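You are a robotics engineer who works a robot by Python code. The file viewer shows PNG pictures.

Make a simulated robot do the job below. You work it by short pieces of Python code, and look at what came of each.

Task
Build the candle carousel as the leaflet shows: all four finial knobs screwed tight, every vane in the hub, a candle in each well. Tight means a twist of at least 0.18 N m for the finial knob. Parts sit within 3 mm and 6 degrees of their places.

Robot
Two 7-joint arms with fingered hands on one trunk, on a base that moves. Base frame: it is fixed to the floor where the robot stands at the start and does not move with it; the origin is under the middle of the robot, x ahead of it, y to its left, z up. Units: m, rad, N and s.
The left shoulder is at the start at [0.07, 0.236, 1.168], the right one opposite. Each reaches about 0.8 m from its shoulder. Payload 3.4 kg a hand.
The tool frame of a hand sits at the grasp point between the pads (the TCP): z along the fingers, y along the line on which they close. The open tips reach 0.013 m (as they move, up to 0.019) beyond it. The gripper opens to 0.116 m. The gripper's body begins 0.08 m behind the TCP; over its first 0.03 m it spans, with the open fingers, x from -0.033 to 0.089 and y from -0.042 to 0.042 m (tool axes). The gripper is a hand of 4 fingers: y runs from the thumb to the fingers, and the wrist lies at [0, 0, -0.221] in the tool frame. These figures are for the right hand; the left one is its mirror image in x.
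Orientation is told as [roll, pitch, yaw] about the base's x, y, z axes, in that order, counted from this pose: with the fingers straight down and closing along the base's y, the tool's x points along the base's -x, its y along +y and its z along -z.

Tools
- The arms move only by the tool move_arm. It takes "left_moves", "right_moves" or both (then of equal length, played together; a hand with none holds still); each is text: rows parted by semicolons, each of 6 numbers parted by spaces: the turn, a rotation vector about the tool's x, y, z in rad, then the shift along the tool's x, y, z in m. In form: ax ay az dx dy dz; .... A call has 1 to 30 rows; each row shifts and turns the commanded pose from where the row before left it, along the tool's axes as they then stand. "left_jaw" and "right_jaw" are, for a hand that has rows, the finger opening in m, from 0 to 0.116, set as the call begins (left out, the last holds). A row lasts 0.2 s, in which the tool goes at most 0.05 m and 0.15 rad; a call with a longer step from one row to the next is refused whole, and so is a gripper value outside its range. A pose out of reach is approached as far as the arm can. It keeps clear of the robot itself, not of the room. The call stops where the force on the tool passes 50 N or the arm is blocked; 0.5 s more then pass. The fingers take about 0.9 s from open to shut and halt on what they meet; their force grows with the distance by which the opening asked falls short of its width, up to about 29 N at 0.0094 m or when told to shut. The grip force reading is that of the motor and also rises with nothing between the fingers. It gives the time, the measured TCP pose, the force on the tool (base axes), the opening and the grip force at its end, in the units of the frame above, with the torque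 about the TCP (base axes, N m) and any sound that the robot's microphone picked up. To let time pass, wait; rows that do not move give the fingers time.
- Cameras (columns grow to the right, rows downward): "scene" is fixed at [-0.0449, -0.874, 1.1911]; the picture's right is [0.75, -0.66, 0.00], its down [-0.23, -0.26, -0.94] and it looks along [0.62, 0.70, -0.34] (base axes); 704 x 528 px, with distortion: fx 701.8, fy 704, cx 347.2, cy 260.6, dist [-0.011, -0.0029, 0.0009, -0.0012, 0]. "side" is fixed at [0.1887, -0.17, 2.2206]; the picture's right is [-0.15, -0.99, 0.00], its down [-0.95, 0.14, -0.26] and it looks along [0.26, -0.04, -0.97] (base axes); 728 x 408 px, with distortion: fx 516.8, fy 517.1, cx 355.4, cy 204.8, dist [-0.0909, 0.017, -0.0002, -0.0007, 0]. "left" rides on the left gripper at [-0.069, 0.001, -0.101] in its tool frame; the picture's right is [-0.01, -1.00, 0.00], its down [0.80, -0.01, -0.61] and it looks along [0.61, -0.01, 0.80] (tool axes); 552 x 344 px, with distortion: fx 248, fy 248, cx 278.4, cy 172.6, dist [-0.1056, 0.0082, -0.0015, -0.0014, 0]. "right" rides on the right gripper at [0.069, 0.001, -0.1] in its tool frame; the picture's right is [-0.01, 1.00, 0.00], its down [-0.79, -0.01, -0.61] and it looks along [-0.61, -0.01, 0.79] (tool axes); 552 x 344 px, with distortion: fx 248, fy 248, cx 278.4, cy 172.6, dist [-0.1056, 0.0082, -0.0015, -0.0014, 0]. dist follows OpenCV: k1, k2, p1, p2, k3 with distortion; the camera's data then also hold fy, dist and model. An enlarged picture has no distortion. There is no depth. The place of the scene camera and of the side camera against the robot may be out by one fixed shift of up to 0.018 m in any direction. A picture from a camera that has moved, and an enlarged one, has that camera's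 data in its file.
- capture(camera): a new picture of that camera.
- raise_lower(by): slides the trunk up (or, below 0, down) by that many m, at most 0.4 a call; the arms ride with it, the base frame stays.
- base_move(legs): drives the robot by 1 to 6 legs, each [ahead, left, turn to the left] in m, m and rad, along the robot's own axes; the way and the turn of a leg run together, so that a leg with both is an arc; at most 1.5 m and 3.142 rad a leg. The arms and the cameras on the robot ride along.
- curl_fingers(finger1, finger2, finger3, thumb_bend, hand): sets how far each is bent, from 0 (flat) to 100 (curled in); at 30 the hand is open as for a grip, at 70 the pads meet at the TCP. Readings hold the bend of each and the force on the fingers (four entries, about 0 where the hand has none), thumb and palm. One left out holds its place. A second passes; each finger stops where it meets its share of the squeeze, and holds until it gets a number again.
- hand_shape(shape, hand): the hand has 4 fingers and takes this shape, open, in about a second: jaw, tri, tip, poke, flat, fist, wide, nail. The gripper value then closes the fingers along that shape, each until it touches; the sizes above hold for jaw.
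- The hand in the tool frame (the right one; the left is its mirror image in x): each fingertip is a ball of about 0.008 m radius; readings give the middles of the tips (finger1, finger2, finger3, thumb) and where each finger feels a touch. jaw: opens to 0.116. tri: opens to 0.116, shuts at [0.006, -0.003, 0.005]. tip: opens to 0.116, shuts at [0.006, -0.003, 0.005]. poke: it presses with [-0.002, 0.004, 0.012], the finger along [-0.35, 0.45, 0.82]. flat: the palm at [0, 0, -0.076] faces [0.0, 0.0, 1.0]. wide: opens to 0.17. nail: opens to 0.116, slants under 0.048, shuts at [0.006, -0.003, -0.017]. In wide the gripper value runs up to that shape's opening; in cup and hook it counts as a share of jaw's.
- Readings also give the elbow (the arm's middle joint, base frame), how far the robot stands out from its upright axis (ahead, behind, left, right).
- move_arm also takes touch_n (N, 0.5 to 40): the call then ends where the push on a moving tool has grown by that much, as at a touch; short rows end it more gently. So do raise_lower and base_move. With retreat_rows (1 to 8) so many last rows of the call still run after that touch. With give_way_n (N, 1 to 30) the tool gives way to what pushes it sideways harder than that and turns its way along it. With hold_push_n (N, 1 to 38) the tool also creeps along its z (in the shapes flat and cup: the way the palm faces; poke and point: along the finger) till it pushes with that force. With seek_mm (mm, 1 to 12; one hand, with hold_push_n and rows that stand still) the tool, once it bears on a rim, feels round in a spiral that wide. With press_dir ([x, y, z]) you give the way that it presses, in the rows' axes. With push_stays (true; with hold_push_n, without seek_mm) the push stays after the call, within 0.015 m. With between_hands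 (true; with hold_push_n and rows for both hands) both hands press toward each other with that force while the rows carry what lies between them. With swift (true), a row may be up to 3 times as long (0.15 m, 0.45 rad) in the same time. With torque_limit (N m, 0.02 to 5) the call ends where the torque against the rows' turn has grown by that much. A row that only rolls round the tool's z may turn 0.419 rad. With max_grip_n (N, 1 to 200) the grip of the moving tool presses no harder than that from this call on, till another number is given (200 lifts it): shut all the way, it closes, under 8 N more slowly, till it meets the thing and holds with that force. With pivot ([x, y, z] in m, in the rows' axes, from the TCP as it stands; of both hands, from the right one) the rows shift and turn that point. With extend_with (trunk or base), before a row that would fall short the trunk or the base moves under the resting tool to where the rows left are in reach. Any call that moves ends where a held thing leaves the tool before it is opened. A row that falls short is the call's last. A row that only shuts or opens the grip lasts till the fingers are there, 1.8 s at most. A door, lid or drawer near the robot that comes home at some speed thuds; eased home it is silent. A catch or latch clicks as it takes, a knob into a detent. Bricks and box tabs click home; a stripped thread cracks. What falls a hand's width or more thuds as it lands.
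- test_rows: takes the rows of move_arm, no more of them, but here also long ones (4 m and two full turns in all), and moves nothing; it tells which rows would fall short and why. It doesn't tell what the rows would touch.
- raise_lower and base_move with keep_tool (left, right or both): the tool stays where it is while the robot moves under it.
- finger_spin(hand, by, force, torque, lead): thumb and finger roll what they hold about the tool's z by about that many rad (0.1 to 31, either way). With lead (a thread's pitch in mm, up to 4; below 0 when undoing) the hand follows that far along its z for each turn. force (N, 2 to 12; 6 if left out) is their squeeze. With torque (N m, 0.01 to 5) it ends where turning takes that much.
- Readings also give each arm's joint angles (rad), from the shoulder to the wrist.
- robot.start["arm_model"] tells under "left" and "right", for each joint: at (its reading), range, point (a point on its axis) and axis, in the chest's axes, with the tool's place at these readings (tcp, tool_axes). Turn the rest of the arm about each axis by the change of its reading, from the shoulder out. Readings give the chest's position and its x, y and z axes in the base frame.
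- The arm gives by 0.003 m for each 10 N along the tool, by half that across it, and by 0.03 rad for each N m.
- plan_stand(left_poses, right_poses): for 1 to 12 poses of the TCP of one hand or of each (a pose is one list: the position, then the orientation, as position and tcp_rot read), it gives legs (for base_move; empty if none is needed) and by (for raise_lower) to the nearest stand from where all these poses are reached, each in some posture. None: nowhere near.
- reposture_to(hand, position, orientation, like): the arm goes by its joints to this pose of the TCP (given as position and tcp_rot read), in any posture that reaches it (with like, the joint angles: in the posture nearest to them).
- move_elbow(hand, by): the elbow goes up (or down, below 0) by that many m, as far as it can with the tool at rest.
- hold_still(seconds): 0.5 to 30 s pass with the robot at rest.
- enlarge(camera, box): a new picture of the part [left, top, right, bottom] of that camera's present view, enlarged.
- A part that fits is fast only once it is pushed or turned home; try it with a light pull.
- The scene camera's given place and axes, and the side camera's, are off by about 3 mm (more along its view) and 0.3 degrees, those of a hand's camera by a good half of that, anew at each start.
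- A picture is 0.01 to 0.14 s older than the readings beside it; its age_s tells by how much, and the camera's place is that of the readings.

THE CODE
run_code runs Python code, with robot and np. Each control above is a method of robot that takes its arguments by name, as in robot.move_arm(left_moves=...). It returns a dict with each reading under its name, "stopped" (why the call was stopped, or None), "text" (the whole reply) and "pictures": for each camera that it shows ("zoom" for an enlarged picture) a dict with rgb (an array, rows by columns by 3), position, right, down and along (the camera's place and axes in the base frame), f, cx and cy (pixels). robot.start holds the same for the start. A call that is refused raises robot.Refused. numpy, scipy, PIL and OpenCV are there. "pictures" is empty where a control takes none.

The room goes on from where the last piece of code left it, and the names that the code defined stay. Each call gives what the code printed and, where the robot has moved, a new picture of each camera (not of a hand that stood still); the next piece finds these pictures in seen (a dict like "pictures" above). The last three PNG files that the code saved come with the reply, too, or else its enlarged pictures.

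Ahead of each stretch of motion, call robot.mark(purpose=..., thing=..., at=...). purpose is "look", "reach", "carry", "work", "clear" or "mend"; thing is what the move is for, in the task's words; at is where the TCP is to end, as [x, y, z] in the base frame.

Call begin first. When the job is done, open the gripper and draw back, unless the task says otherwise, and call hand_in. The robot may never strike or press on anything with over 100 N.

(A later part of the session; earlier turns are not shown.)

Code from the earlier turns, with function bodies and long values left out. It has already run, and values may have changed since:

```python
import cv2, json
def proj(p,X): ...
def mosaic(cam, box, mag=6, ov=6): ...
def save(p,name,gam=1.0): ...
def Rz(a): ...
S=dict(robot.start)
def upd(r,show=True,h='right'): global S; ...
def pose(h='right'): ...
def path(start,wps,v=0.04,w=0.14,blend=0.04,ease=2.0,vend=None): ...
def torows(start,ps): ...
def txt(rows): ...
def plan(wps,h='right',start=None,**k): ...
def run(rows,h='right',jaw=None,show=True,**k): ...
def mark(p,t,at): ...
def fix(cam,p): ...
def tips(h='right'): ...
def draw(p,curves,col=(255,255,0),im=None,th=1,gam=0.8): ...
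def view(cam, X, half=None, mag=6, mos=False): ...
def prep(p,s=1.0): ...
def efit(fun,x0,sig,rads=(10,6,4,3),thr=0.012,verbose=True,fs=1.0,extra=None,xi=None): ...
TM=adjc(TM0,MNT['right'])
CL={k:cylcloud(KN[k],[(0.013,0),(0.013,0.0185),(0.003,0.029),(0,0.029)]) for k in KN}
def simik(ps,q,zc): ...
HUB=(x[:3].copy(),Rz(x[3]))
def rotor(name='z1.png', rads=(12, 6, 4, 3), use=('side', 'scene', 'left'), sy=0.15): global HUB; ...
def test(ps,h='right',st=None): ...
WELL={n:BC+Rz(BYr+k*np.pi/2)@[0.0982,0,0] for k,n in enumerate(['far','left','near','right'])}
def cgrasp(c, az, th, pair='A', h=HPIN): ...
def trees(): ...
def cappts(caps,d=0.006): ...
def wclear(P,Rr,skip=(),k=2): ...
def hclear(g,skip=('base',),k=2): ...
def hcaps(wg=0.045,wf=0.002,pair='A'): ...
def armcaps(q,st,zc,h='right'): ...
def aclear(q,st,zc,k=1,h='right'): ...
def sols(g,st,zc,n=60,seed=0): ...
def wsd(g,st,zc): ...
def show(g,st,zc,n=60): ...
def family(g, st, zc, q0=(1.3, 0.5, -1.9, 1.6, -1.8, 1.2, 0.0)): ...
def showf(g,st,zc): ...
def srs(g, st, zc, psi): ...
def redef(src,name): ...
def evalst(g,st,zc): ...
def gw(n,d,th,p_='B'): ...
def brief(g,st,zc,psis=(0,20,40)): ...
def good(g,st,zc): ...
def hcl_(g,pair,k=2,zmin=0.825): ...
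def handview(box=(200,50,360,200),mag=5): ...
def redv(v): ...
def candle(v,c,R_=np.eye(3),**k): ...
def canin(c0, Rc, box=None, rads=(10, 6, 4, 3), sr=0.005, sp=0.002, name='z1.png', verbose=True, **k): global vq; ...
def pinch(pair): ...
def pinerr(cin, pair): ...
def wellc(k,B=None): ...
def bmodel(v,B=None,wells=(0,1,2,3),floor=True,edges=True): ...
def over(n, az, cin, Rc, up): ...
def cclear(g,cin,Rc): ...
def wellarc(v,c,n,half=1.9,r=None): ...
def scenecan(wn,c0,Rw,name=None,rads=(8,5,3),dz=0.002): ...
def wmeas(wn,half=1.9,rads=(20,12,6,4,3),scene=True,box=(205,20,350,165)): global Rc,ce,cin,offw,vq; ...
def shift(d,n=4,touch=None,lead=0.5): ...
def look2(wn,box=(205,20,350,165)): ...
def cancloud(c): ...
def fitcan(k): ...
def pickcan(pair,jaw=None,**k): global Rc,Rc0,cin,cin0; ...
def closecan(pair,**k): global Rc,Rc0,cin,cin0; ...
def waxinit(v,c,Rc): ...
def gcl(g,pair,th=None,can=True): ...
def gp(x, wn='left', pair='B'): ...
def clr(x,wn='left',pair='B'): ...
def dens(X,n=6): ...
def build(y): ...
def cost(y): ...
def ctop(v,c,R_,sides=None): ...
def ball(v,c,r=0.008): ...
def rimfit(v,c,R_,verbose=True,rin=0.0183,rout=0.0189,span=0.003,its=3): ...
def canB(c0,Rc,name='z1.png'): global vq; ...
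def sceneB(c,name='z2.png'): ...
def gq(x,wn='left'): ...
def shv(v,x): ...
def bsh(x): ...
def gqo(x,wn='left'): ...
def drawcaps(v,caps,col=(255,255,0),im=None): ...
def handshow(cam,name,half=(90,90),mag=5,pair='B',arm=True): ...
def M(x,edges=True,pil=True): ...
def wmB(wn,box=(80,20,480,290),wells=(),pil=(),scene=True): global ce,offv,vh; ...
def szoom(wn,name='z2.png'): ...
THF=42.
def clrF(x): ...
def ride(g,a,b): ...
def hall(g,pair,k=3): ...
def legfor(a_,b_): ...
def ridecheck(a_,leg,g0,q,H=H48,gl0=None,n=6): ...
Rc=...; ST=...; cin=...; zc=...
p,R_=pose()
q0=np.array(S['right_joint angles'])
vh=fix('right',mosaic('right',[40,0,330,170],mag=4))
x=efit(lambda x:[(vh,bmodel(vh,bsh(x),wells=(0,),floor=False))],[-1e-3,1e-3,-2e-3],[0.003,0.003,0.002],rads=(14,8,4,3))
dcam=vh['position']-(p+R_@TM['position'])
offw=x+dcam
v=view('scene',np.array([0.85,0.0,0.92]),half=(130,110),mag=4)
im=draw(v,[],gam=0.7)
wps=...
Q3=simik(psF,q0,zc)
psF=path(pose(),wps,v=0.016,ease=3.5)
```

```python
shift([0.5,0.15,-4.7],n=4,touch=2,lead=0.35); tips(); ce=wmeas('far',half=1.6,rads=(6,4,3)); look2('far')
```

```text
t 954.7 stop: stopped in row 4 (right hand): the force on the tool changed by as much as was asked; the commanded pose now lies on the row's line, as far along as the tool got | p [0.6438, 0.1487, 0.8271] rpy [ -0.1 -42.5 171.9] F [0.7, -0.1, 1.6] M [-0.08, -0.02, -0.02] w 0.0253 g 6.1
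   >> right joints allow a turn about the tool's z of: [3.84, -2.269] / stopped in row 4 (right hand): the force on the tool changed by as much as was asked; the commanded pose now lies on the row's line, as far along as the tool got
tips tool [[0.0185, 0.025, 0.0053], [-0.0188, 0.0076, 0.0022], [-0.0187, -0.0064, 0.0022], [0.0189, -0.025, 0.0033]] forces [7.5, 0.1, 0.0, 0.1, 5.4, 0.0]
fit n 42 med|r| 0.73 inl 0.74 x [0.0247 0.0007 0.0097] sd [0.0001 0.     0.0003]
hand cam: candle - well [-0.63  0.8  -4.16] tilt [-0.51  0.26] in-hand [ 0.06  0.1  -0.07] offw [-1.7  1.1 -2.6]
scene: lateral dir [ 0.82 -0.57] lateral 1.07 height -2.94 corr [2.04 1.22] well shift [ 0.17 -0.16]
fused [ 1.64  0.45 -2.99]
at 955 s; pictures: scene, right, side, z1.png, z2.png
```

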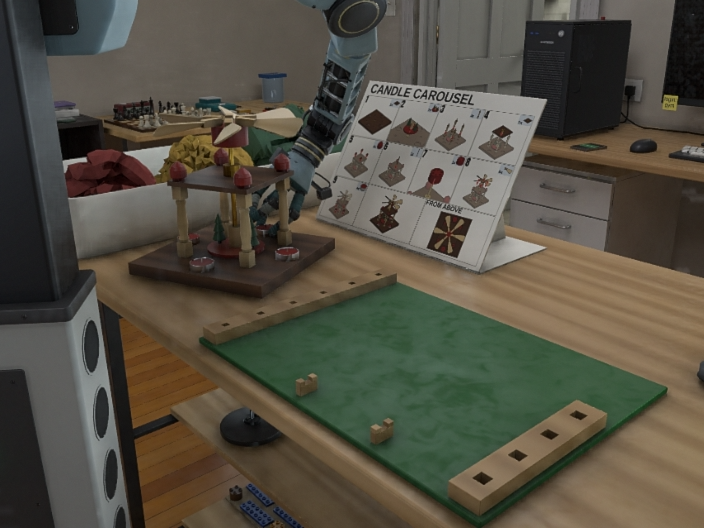

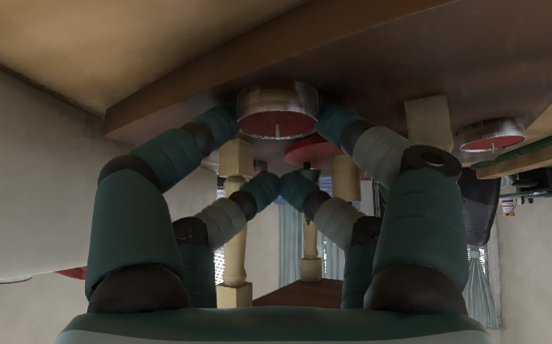

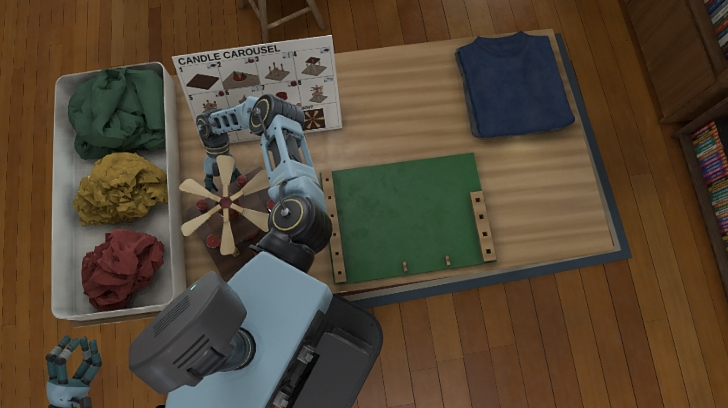

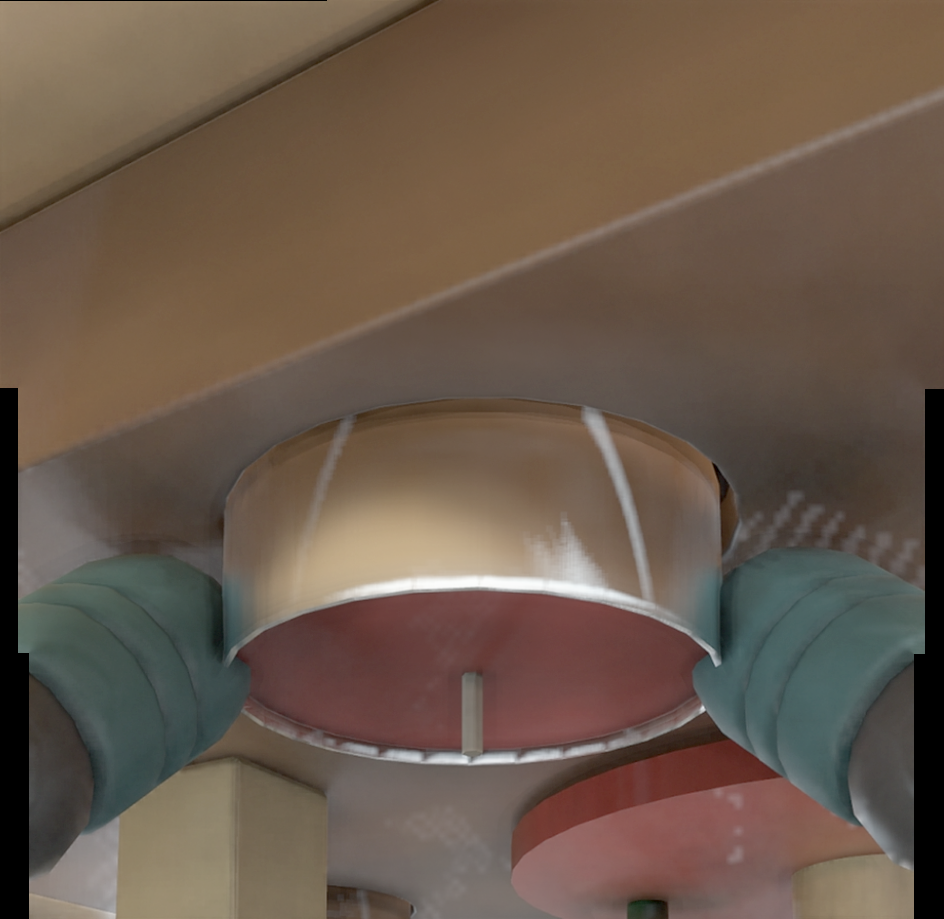

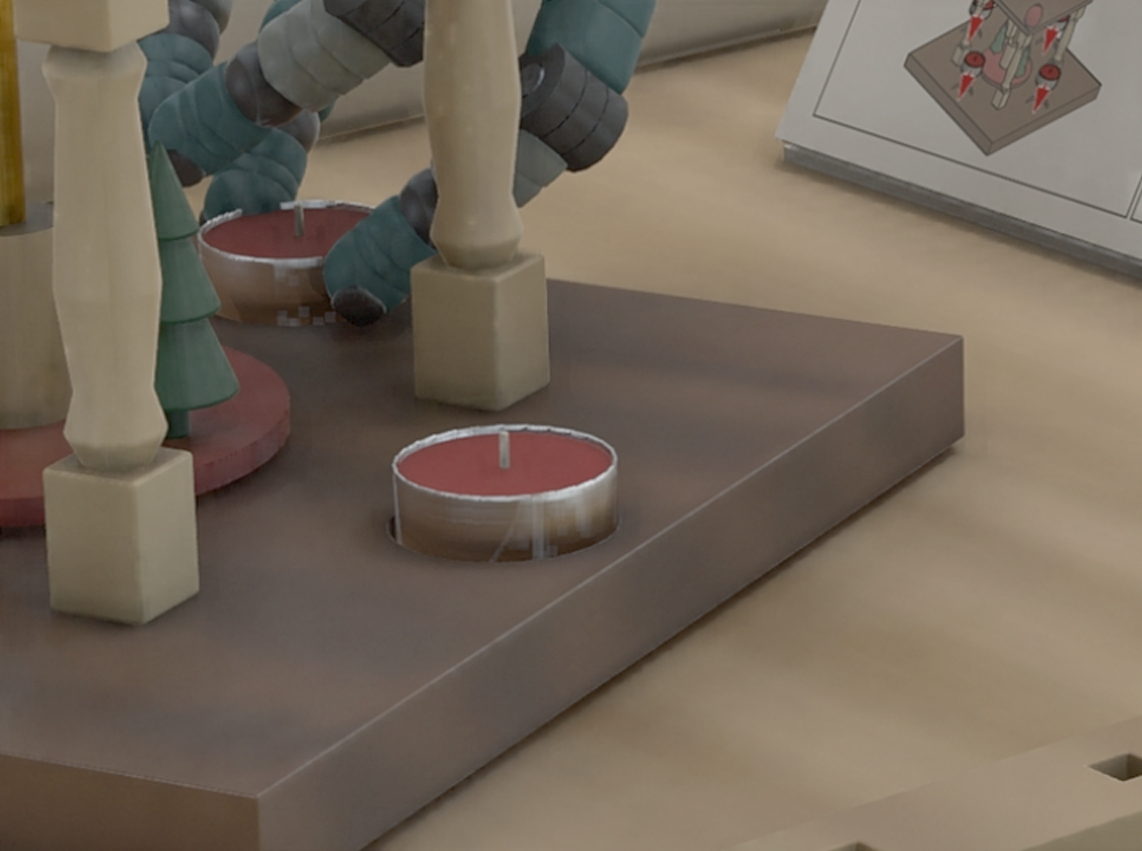

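```python
mark('clear','candle',[0.70,-0.08,0.90])
upd(robot.curl_fingers(finger1=54.5,thumb_bend=54.5,hand='right')); tips(); ce=wmeas('far',half=1.4,rads=(6,4,3)); look2('far')
```

```text
t 955.6 stop: None | p [0.6432, 0.1499, 0.8291] rpy [ -0.1 -42.5 172. ] F [1.0, 0.9, 2.3] M [-0.05, 0.0, -0.02] w 0.0432 g 0.2
tips tool [[0.0189, 0.0283, 0.0054], [-0.0188, 0.0076, 0.0022], [-0.0187, -0.0064, 0.0022], [0.0189, -0.0304, 0.0057]] forces [1.9, 0.1, 0.1, 0.1, 0.0, 0.0]
fit n 50 med|r| 0.52 inl 0.92 x [0.0261 0.0015 0.0104] sd [0.0001 0.     0.0003]
hand cam: candle - well [-1.52  1.79 -2.69] tilt [-0.96  0.24] in-hand [-0.34 -0.13  0.26] offw [-1.6  0.7 -3.2]
scene: lateral dir [ 0.82 -0.57] lateral -0.09 height -3.28 corr [ 2.17 -0.59] well shift [ 0.04 -0.05]
fused [ 0.02  1.55 -1.9 ]
at 956 s; pictures: scene, right, side, z1.png, z2.png
```

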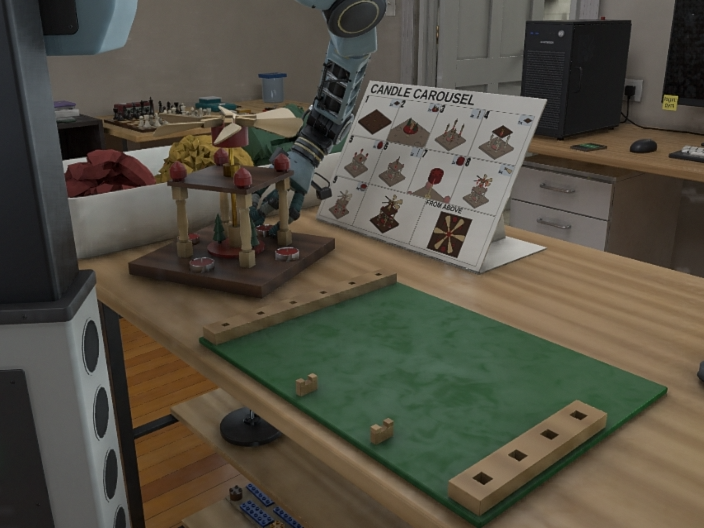

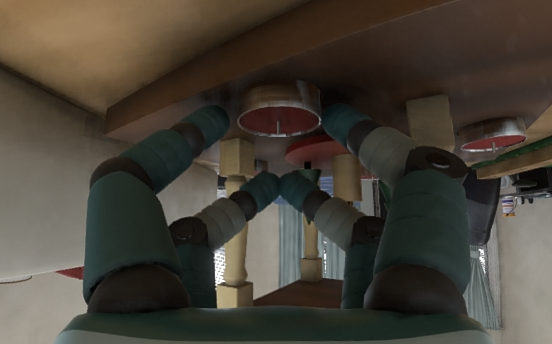

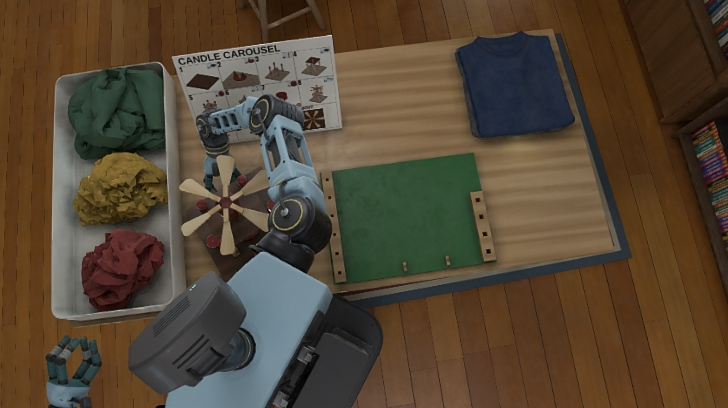

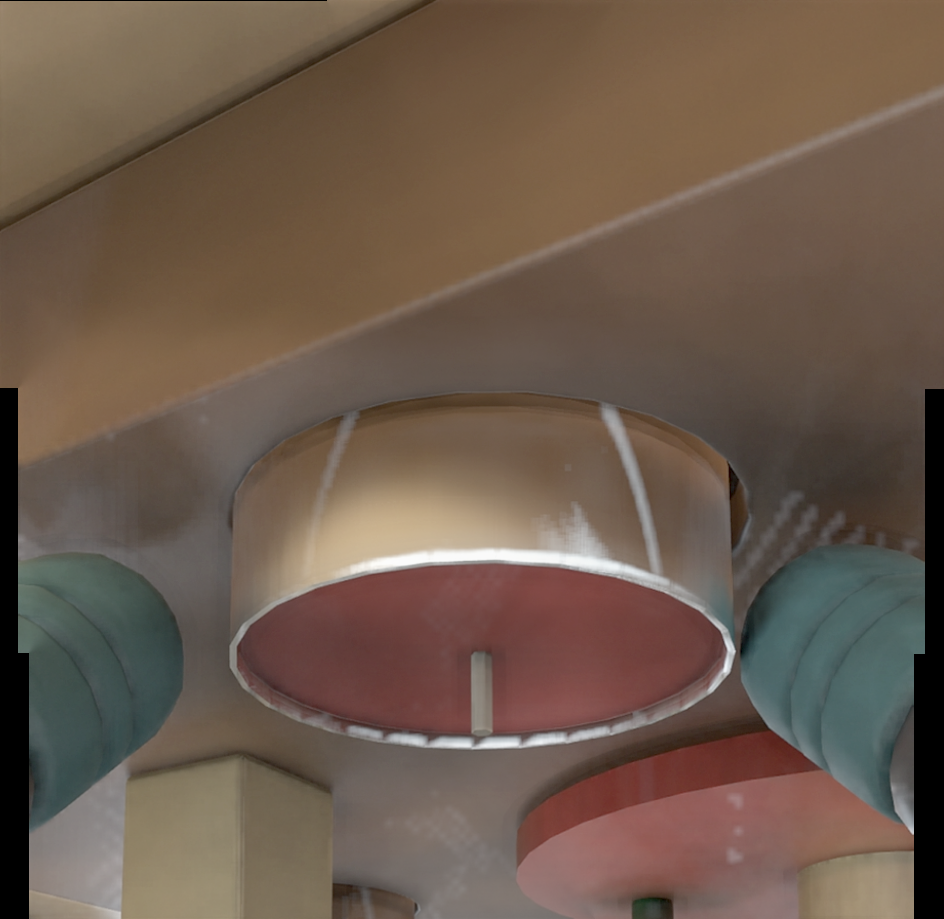

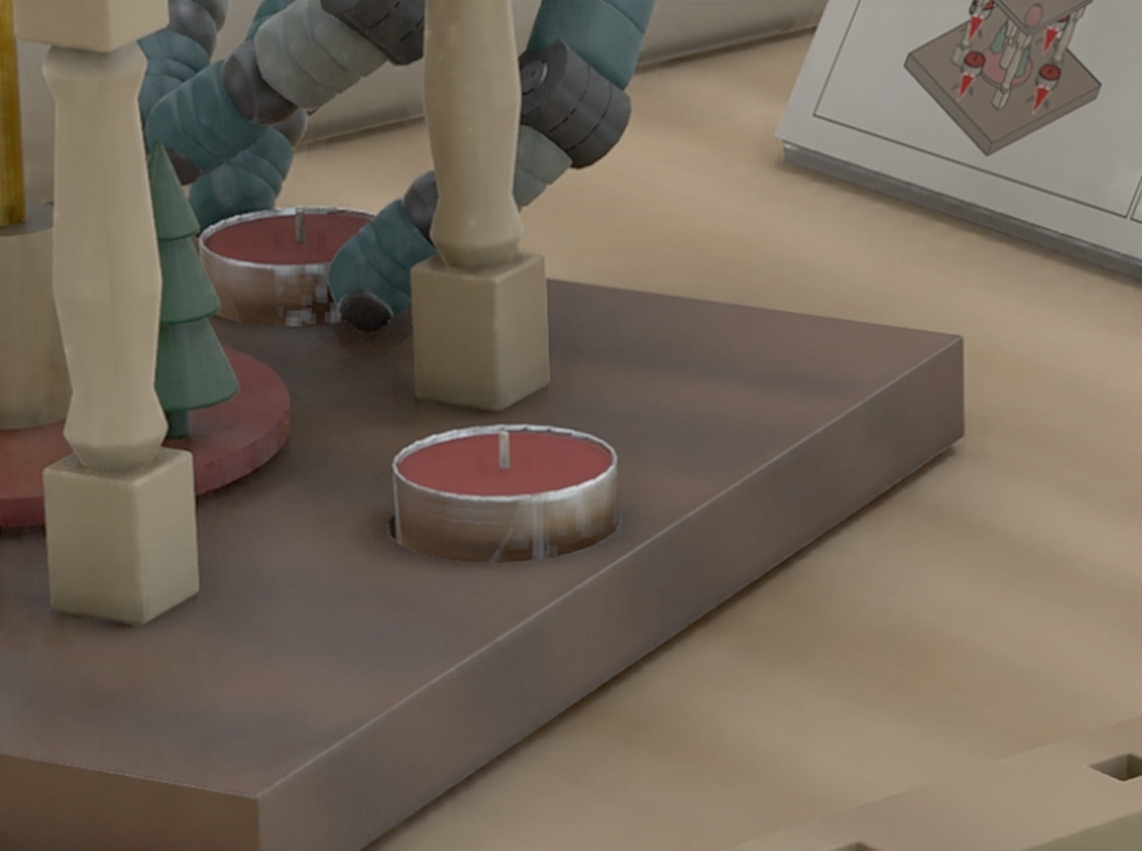

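```python
CL['wfar']=cancloud(WELL['far']+[0,0.0005,-0.0036]); trees(); p,R_=pose(); q0=np.array(S['right_joint angles'])
offw=np.array([-0.0016,0.0006,-0.0026]); cin=R_.T@(WELL['far']+[0.0003,0.0008,-0.0026]-p-offw)
wps=[(p+[0.0005,-0.0012,0.013],R_,0.005)]+[gqo(x_,'far')+(b_,) for x_,b_ in (([22,1,15,-8,THF],0.012),([52,-10,25,-12,THF],0.02),([64,-66,40,-17,THF],0.03))]+[gqo([52,-190,60,-28,THF],'far')]
psO=path(pose(),wps,v=0.017,ease=4.0); Q3=simik(psO,q0,zc)
for g,q in zip(psO,Q3): print(np.round(g[0],3),hall(g,'A'),aclear(q[:7],ST,zc),np.round(q,2))
endp=(np.array([0.68,-0.16,0.93]),Rz(np.radians(-12))@psO[-1][1]); psE=path(psO[-1],[endp],v=0.035,ease=1.5); Q4=simik(psE,Q3[-1,:7],zc); HW=cappts(hcaps(0.09,0.09))
for g,q in zip([psO[-1]]+psE,np.vstack([Q3[-1:],Q4])): print(np.round(g[0],3),wclear(g[0]+HW[0]@g[1].T,HW[1],(),3),np.round(q,2))
print(len(psO),len(psE),test(psO+psE))
```

```text
[0.643 0.15  0.832] [('wfar', 2), ('pillars', 12), ('trees', 16)] [('m0', 48)] [ 1.17  0.87 -2.01  1.07 -0.66  1.18 -0.73  0.  ]
[0.644 0.149 0.839] [('wfar', 5), ('pillars', 12), ('trees', 16)] [('m0', 51)] [ 1.19  0.88 -2.01  1.1  -0.67  1.18 -0.72  0.  ]
[0.651 0.149 0.844] [('wfar', 8), ('pillars', 13), ('trees', 23)] [('m0', 58)] [ 1.19  0.88 -2.    1.07 -0.66  1.22 -0.73  0.  ]
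[0.664 0.149 0.847] [('wfar', 13), ('pillars', 17), ('deck', 31)] [('leaf', 62)] [ 1.18  0.86 -1.99  0.99 -0.64  1.27 -0.77  0.  ]
[0.679 0.145 0.852] [('wfar', 24), ('pillars', 24), ('deck', 37)] [('leaf', 51)] [ 1.18  0.86 -1.98  0.93 -0.62  1.31 -0.78  0.  ]
[0.692 0.137 0.857] [('pillars', 31), ('leaf', 32), ('wfar', 36)] [('leaf', 44)] [ 1.18  0.89 -1.98  0.92 -0.61  1.32 -0.79  0.  ]
[0.699 0.123 0.861] [('leaf', 29), ('pillars', 31), ('deck', 35)] [('leaf', 41)] [ 1.19  0.94 -1.98  0.96 -0.61  1.32 -0.79  0.  ]
[0.703 0.107 0.866] [('leaf', 28), ('pillars', 29), ('deck', 32)] [('leaf', 41)] [ 1.2   1.01 -1.99  1.01 -0.61  1.3  -0.78  0.  ]
[0.705 0.092 0.87 ] [('pillars', 25), ('leaf', 29), ('deck', 34)] [('leaf', 42)] [ 1.21  1.07 -1.99  1.06 -0.62  1.29 -0.78  0.  ]
[0.706 0.076 0.873] [('pillars', 23), ('leaf', 30), ('deck', 35)] [('leaf', 44)] [ 1.21  1.13 -2.    1.12 -0.62  1.28 -0.78  0.  ]
[0.705 0.06  0.876] [('pillars', 26), ('leaf', 33), ('deck', 38)] [('leaf', 48)] [ 1.22  1.2  -2.    1.17 -0.63  1.26 -0.77  0.  ]
[0.704 0.043 0.879] [('pillars', 30), ('leaf', 36), ('deck', 38)] [('leaf', 51)] [ 1.22  1.26 -2.01  1.22 -0.63  1.25 -0.77  0.  ]
[0.703 0.027 0.881] [('pillars', 37), ('leaf', 40), ('deck', 41)] [('leaf', 56)] [ 1.22  1.32 -2.01  1.27 -0.64  1.23 -0.78  0.  ]
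[0.701 0.011 0.884] [('leaf', 43), ('deck', 48), ('pillars', 48)] [('leaf', 60)] [ 1.22  1.38 -2.02  1.31 -0.64  1.22 -0.78  0.  ]
[ 0.7   -0.005  0.887] [('leaf', 47), ('deck', 58), ('pillars', 61)] [('leaf', 64)] [ 1.22  1.43 -2.02  1.34 -0.64  1.22 -0.79  0.  ]
[ 0.699 -0.018  0.889] [('leaf', 50), ('deck', 67), ('pillars', 72)] [('leaf', 68)] [ 1.22  1.47 -2.03  1.36 -0.64  1.21 -0.8   0.  ]
[ 0.698 -0.028  0.89 ] [('leaf', 52), ('deck', 75), ('knobs', 80)] [('leaf', 70)] [ 1.22  1.51 -2.03  1.38 -0.64  1.21 -0.8   0.  ]
[ 0.697 -0.034  0.891] [('leaf', 53), ('deck', 80), ('table', 82)] [('leaf', 72)] [ 1.21  1.53 -2.03  1.39 -0.64  1.21 -0.81  0.  ]
[ 0.697 -0.037  0.892] [('leaf', 54), ('table', 83), ('rack', 83)] [('leaf', 73)] [ 1.21  1.54 -2.03  1.39 -0.64  1.21 -0.81  0.  ]
[ 0.697 -0.037  0.892] [('leaf', 54), ('deck', 63), ('pillars', 67)] [ 1.21  1.54 -2.03  1.39 -0.64  1.21 -0.81  0.  ]
[ 0.695 -0.048  0.895] [('leaf', 58), ('deck', 70), ('rack', 71)] [ 1.21  1.58 -2.03  1.41 -0.64  1.21 -0.81  0.  ]
[ 0.692 -0.071  0.902] [('leaf', 66), ('rack', 74), ('deck', 88)] [ 1.21  1.66 -2.04  1.45 -0.65  1.22 -0.83  0.  ]
[ 0.688 -0.099  0.911] [('leaf', 76), ('rack', 82), ('table', 104)] [ 1.2   1.75 -2.04  1.48 -0.64  1.23 -0.84  0.  ]
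[ 0.685 -0.127  0.92 ] [('leaf', 87), ('rack', 92), ('table', 113)] [ 1.2   1.83 -2.05  1.49 -0.64  1.25 -0.87  0.  ]
[ 0.682 -0.149  0.927] [('leaf', 97), ('rack', 105), ('table', 120)] [ 1.19  1.9  -2.05  1.5  -0.63  1.27 -0.89  0.  ]
[ 0.68 -0.16  0.93] [('leaf', 104), ('rack', 108), ('table', 123)] [ 1.19  1.93 -2.05  1.49 -0.62  1.28 -0.91  0.  ]
19 6 every row is in reach
right fingertips at the last pose, as now bent (base frame): [[0.672, -0.19, 0.911], [0.666, -0.157, 0.94], [0.674, -0.147, 0.94], [0.709, -0.145, 0.912]]
at 956 s; pictures: scene, side
```

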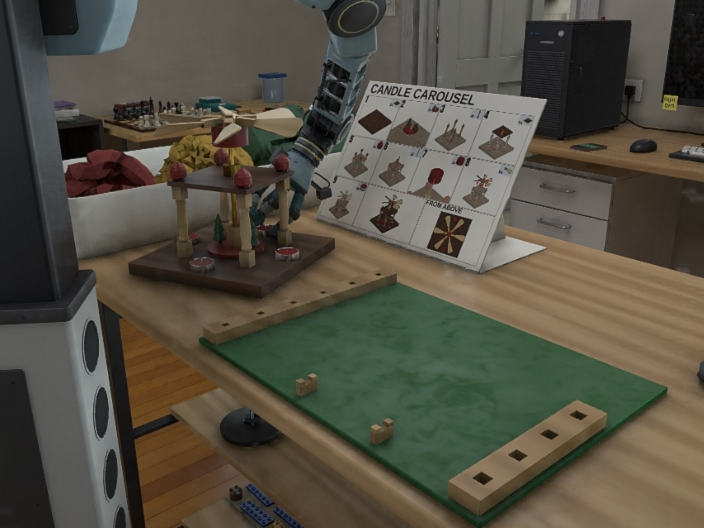

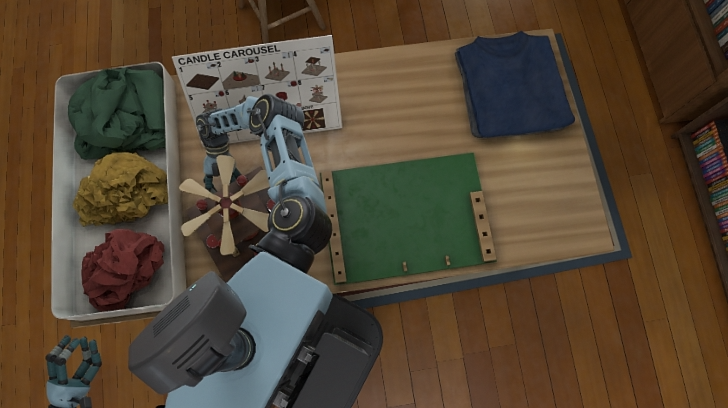

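```python
mark('clear','candle',endp[0]); r=run(torows(pose(),psO)); tips()
if not r['stopped']:
    rows=plan([endp],v=0.035,ease=1.5)
    r=upd(robot.move_arm(right_moves=txt(rows),right_jaw=0.09,left_moves=txt([np.zeros(6)]*len(rows)),left_jaw=0.09)); print(S['left_grip_width'],S['right_grip_width'],S['left_position'],S['right_joint angles'])
v=view('scene',np.array([0.5636,0.1077,0.9]),half=(125,105),mag=5); save((255*(v['rgb']/255.)**0.7).astype(np.uint8),'z1.png')
v=view('side',np.array([0.5636,0.1077,0.93]),half=(75,75),mag=6); save((255*(v['rgb']/255.)**0.7).astype(np.uint8),'z2.png')
```

```text
t 960.7 stop: None | p [0.6987, -0.0382, 0.8904] rpy [ -0.5 -43.6 152.9] F [-0.1, -0.2, -0.2] M [-0.01, 0.04, 0.0] w 0.0469 g 0.1
   >> right joints allow a turn about the tool's z of: [3.84, -2.094]
tips tool [[0.0194, 0.0316, 0.0052], [-0.0188, 0.0076, 0.0022], [-0.0187, -0.0064, 0.0022], [0.0182, -0.0312, 0.005]] forces [0.0, 0.0, 0.0, 0.0, 0.0, 0.0]
t 963.3 stop: None | p [0.6803, -0.1602, 0.9301] rpy [ -0.3 -43.5 140.2] F [-0.5, 0.3, 1.0] M [0.01, 0.03, 0.0] w 0.09 g 0.0
   >> left joints allow a turn about the tool's z of: [4.189, -1.92] / right joints allow a turn about the tool's z of: [4.189, -2.269]
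0.0909 0.09 [0.2787, 0.4539, 1.0631] [1.169, 1.916, -2.065, 1.494, -0.6, 1.262, -0.923]
at 963 s; pictures: scene, right, left, side, z1.png, z2.png
```

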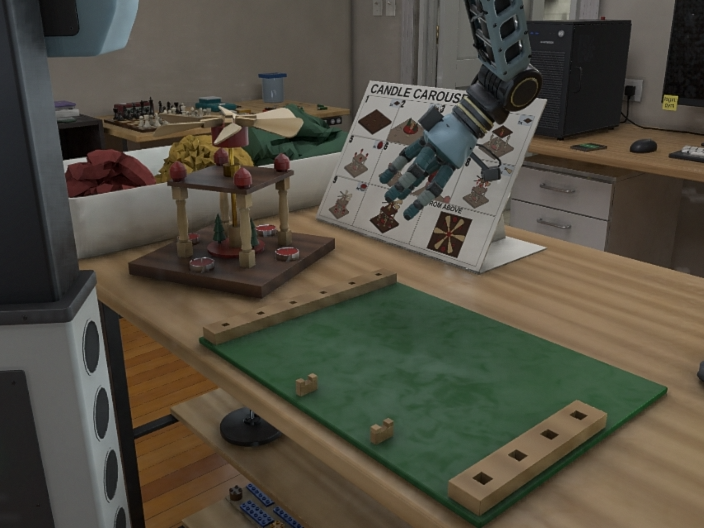

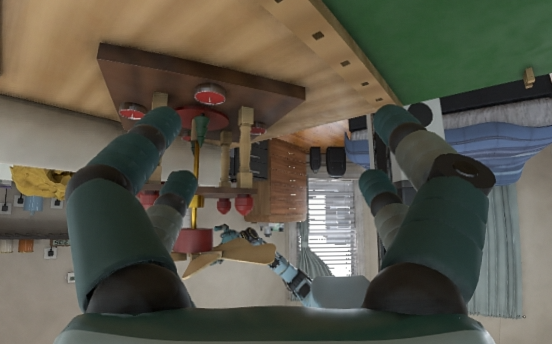

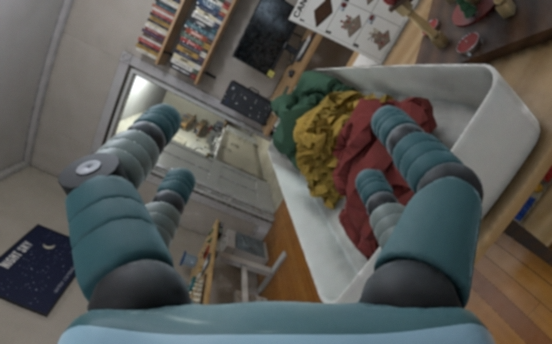

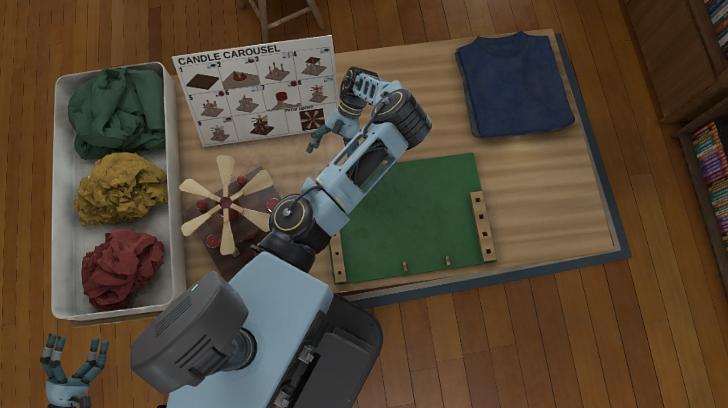

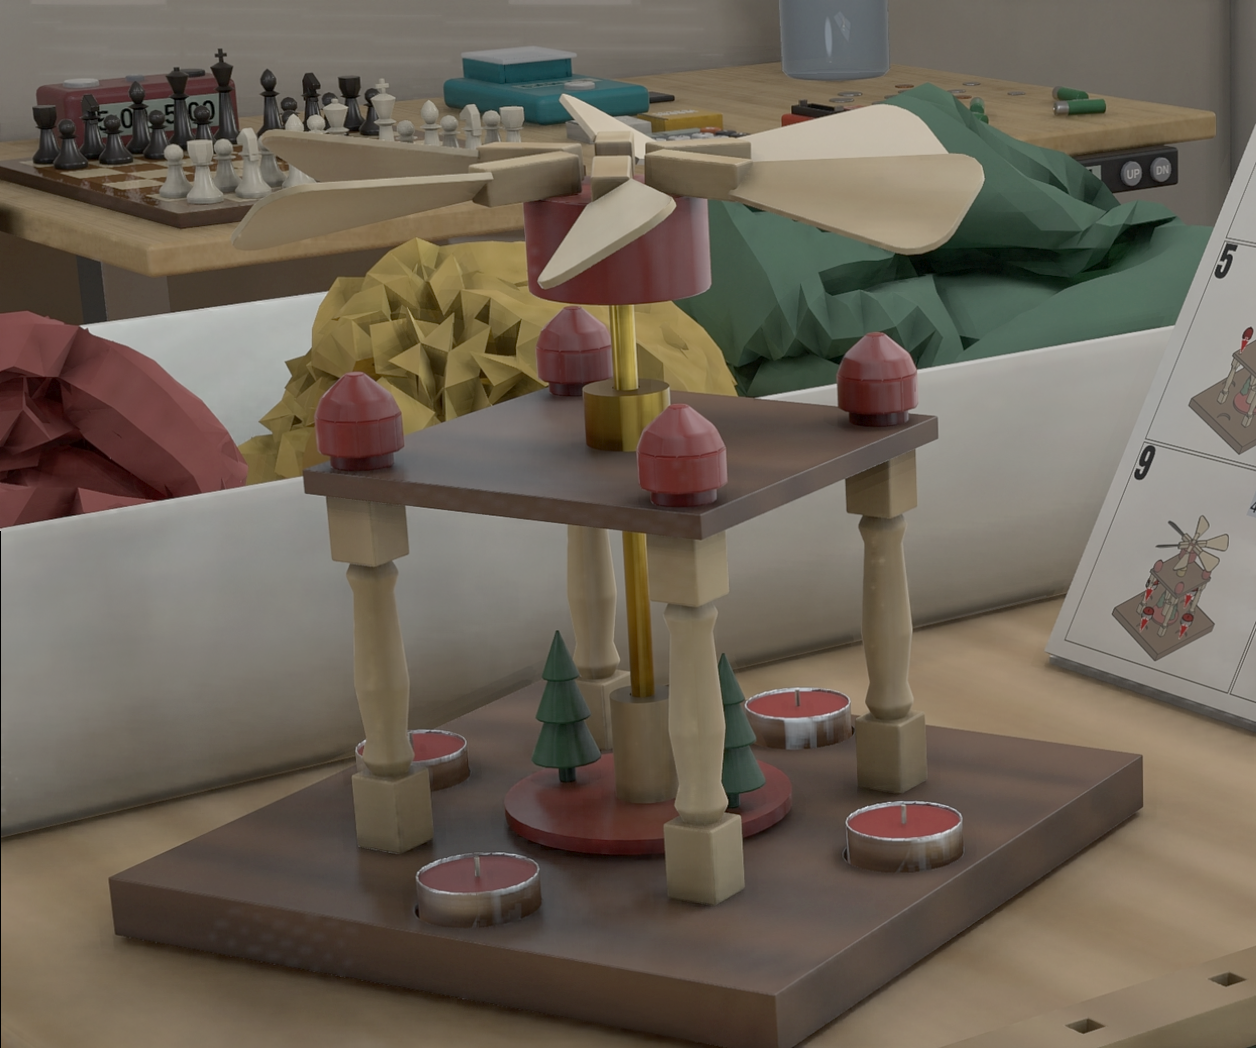

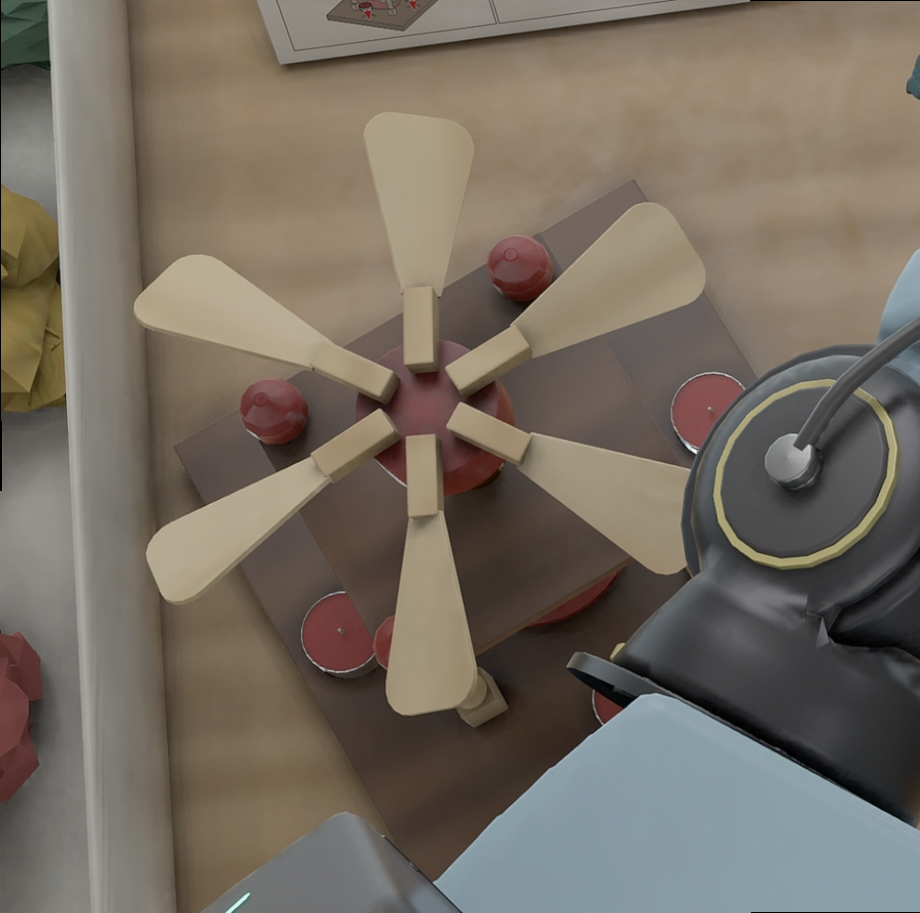

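```python
for wn in ('near','right','left','far'):
    r_,xc,xw=scenecan(wn,WELL[wn]+[0,0,-0.0036],np.eye(3),None,rads=(5,3),dz=0.001); print(wn,'lateral',round(1000*xc[0],2),'bottom under the rim',round(-1000*(-0.0036+xc[1]),2),'well shift',np.round(1000*xw,2))
print('HUB before',HUB)
try:
    USEV=True; rotor(use=('side','scene'))
except Exception as e: print('ERR',repr(e))
w=mosaic('side',[236,104,336,146],mag=6); save(cv2.resize((255*(w['rgb']/255.)**0.8).astype(np.uint8),None,fx=2.2,fy=2.2,interpolation=cv2.INTER_CUBIC),'z2.png')
v=fix('right',mosaic('right',[150,160,300,295],mag=6)); save((255*(v['rgb'][::-1,::-1]/255.)**0.7).astype(np.uint8),'z3.png')
```

```text
near lateral 0.61 bottom under the rim 3.61 well shift [-0.22 -0.01]
right lateral 0.44 bottom under the rim 3.4 well shift [-0.14  0.2 ]
left lateral 0.16 bottom under the rim 3.57 well shift [-0.09 -0.08]
far lateral -0.43 bottom under the rim 3.37 well shift [-0.01  0.06]
HUB before (array([0.5641, 0.1069, 1.0118]), array([[ 0.9981,  0.0623,  0.    ],
       [-0.0623,  0.9981,  0.    ],
       [ 0.    ,  0.    ,  1.    ]]))
fit n 1023 med|r| 0.89 inl 0.74 x [ 0.5639  0.1066  1.0117 -0.0643] sd [0.     0.0001 0.     0.0006]
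hub [0.5639 0.1066 1.0117] yaw -3.68 was -3.57
at 963 s; pictures: z1.png, z2.png, z3.png
```

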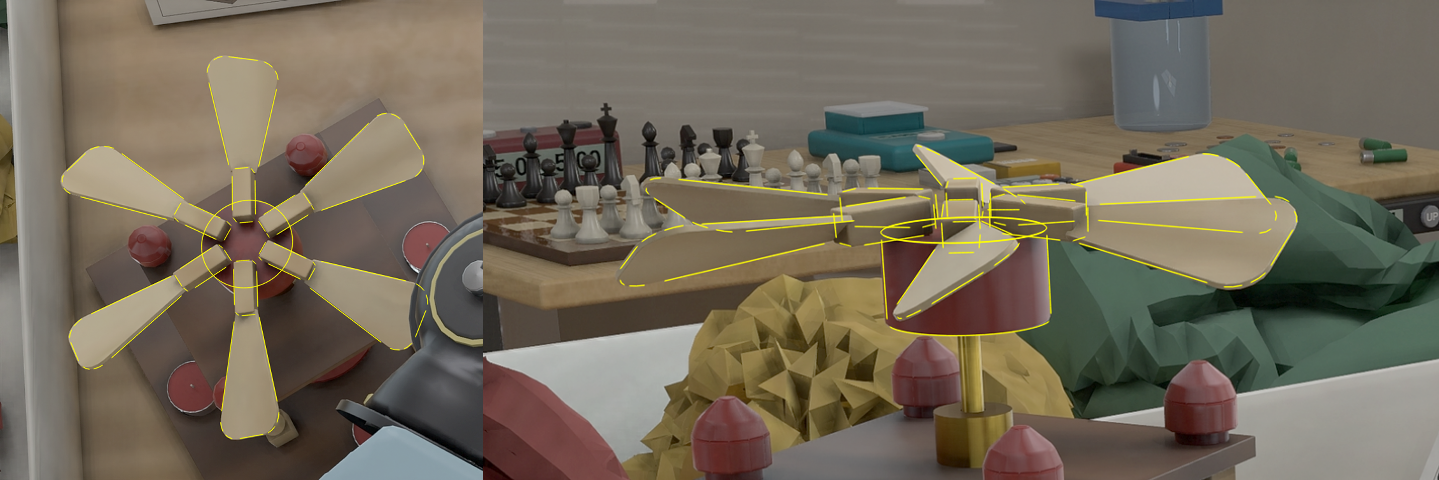

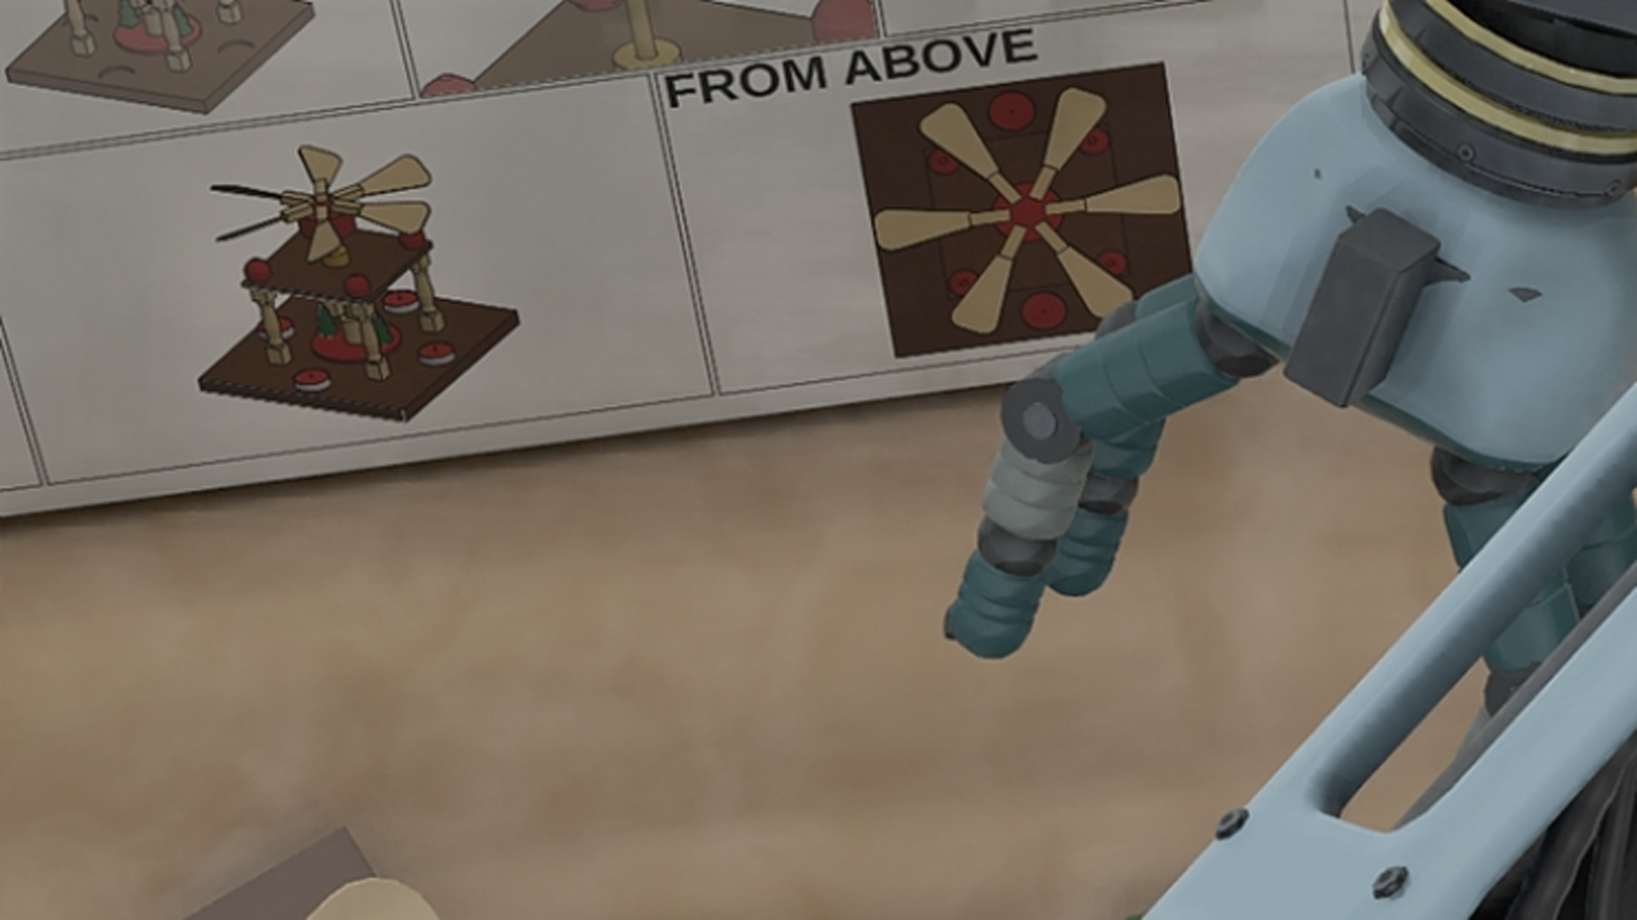

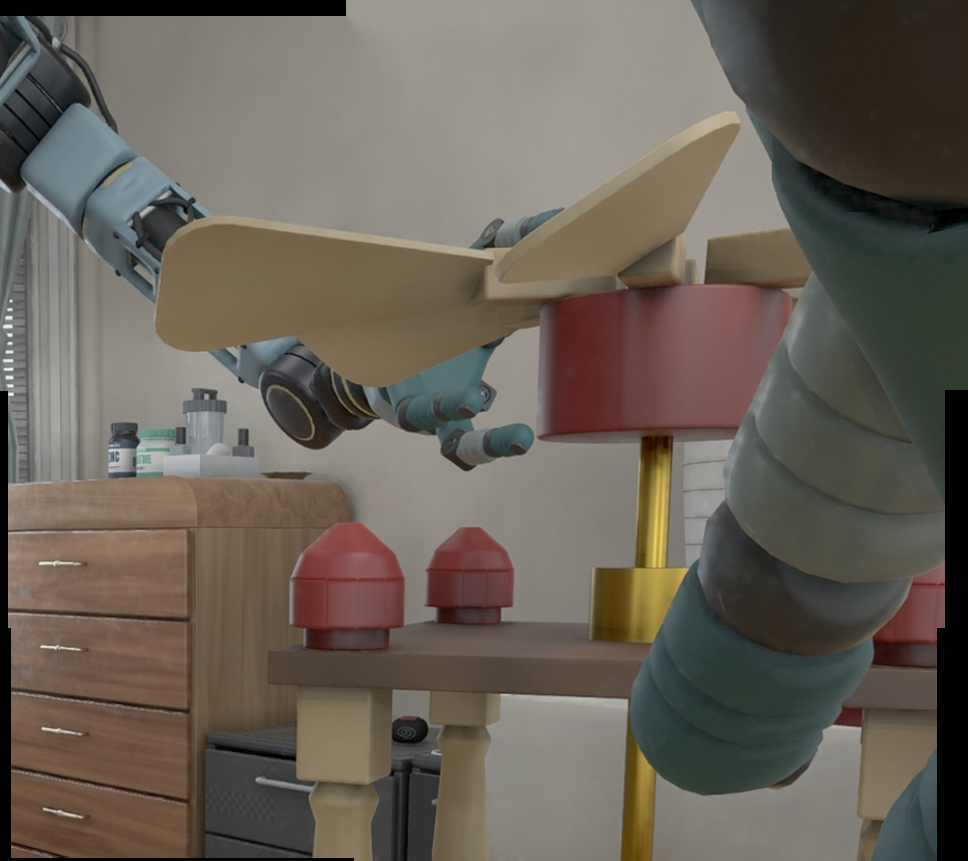

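Request:
hand_in()

```text
Handed in.
```

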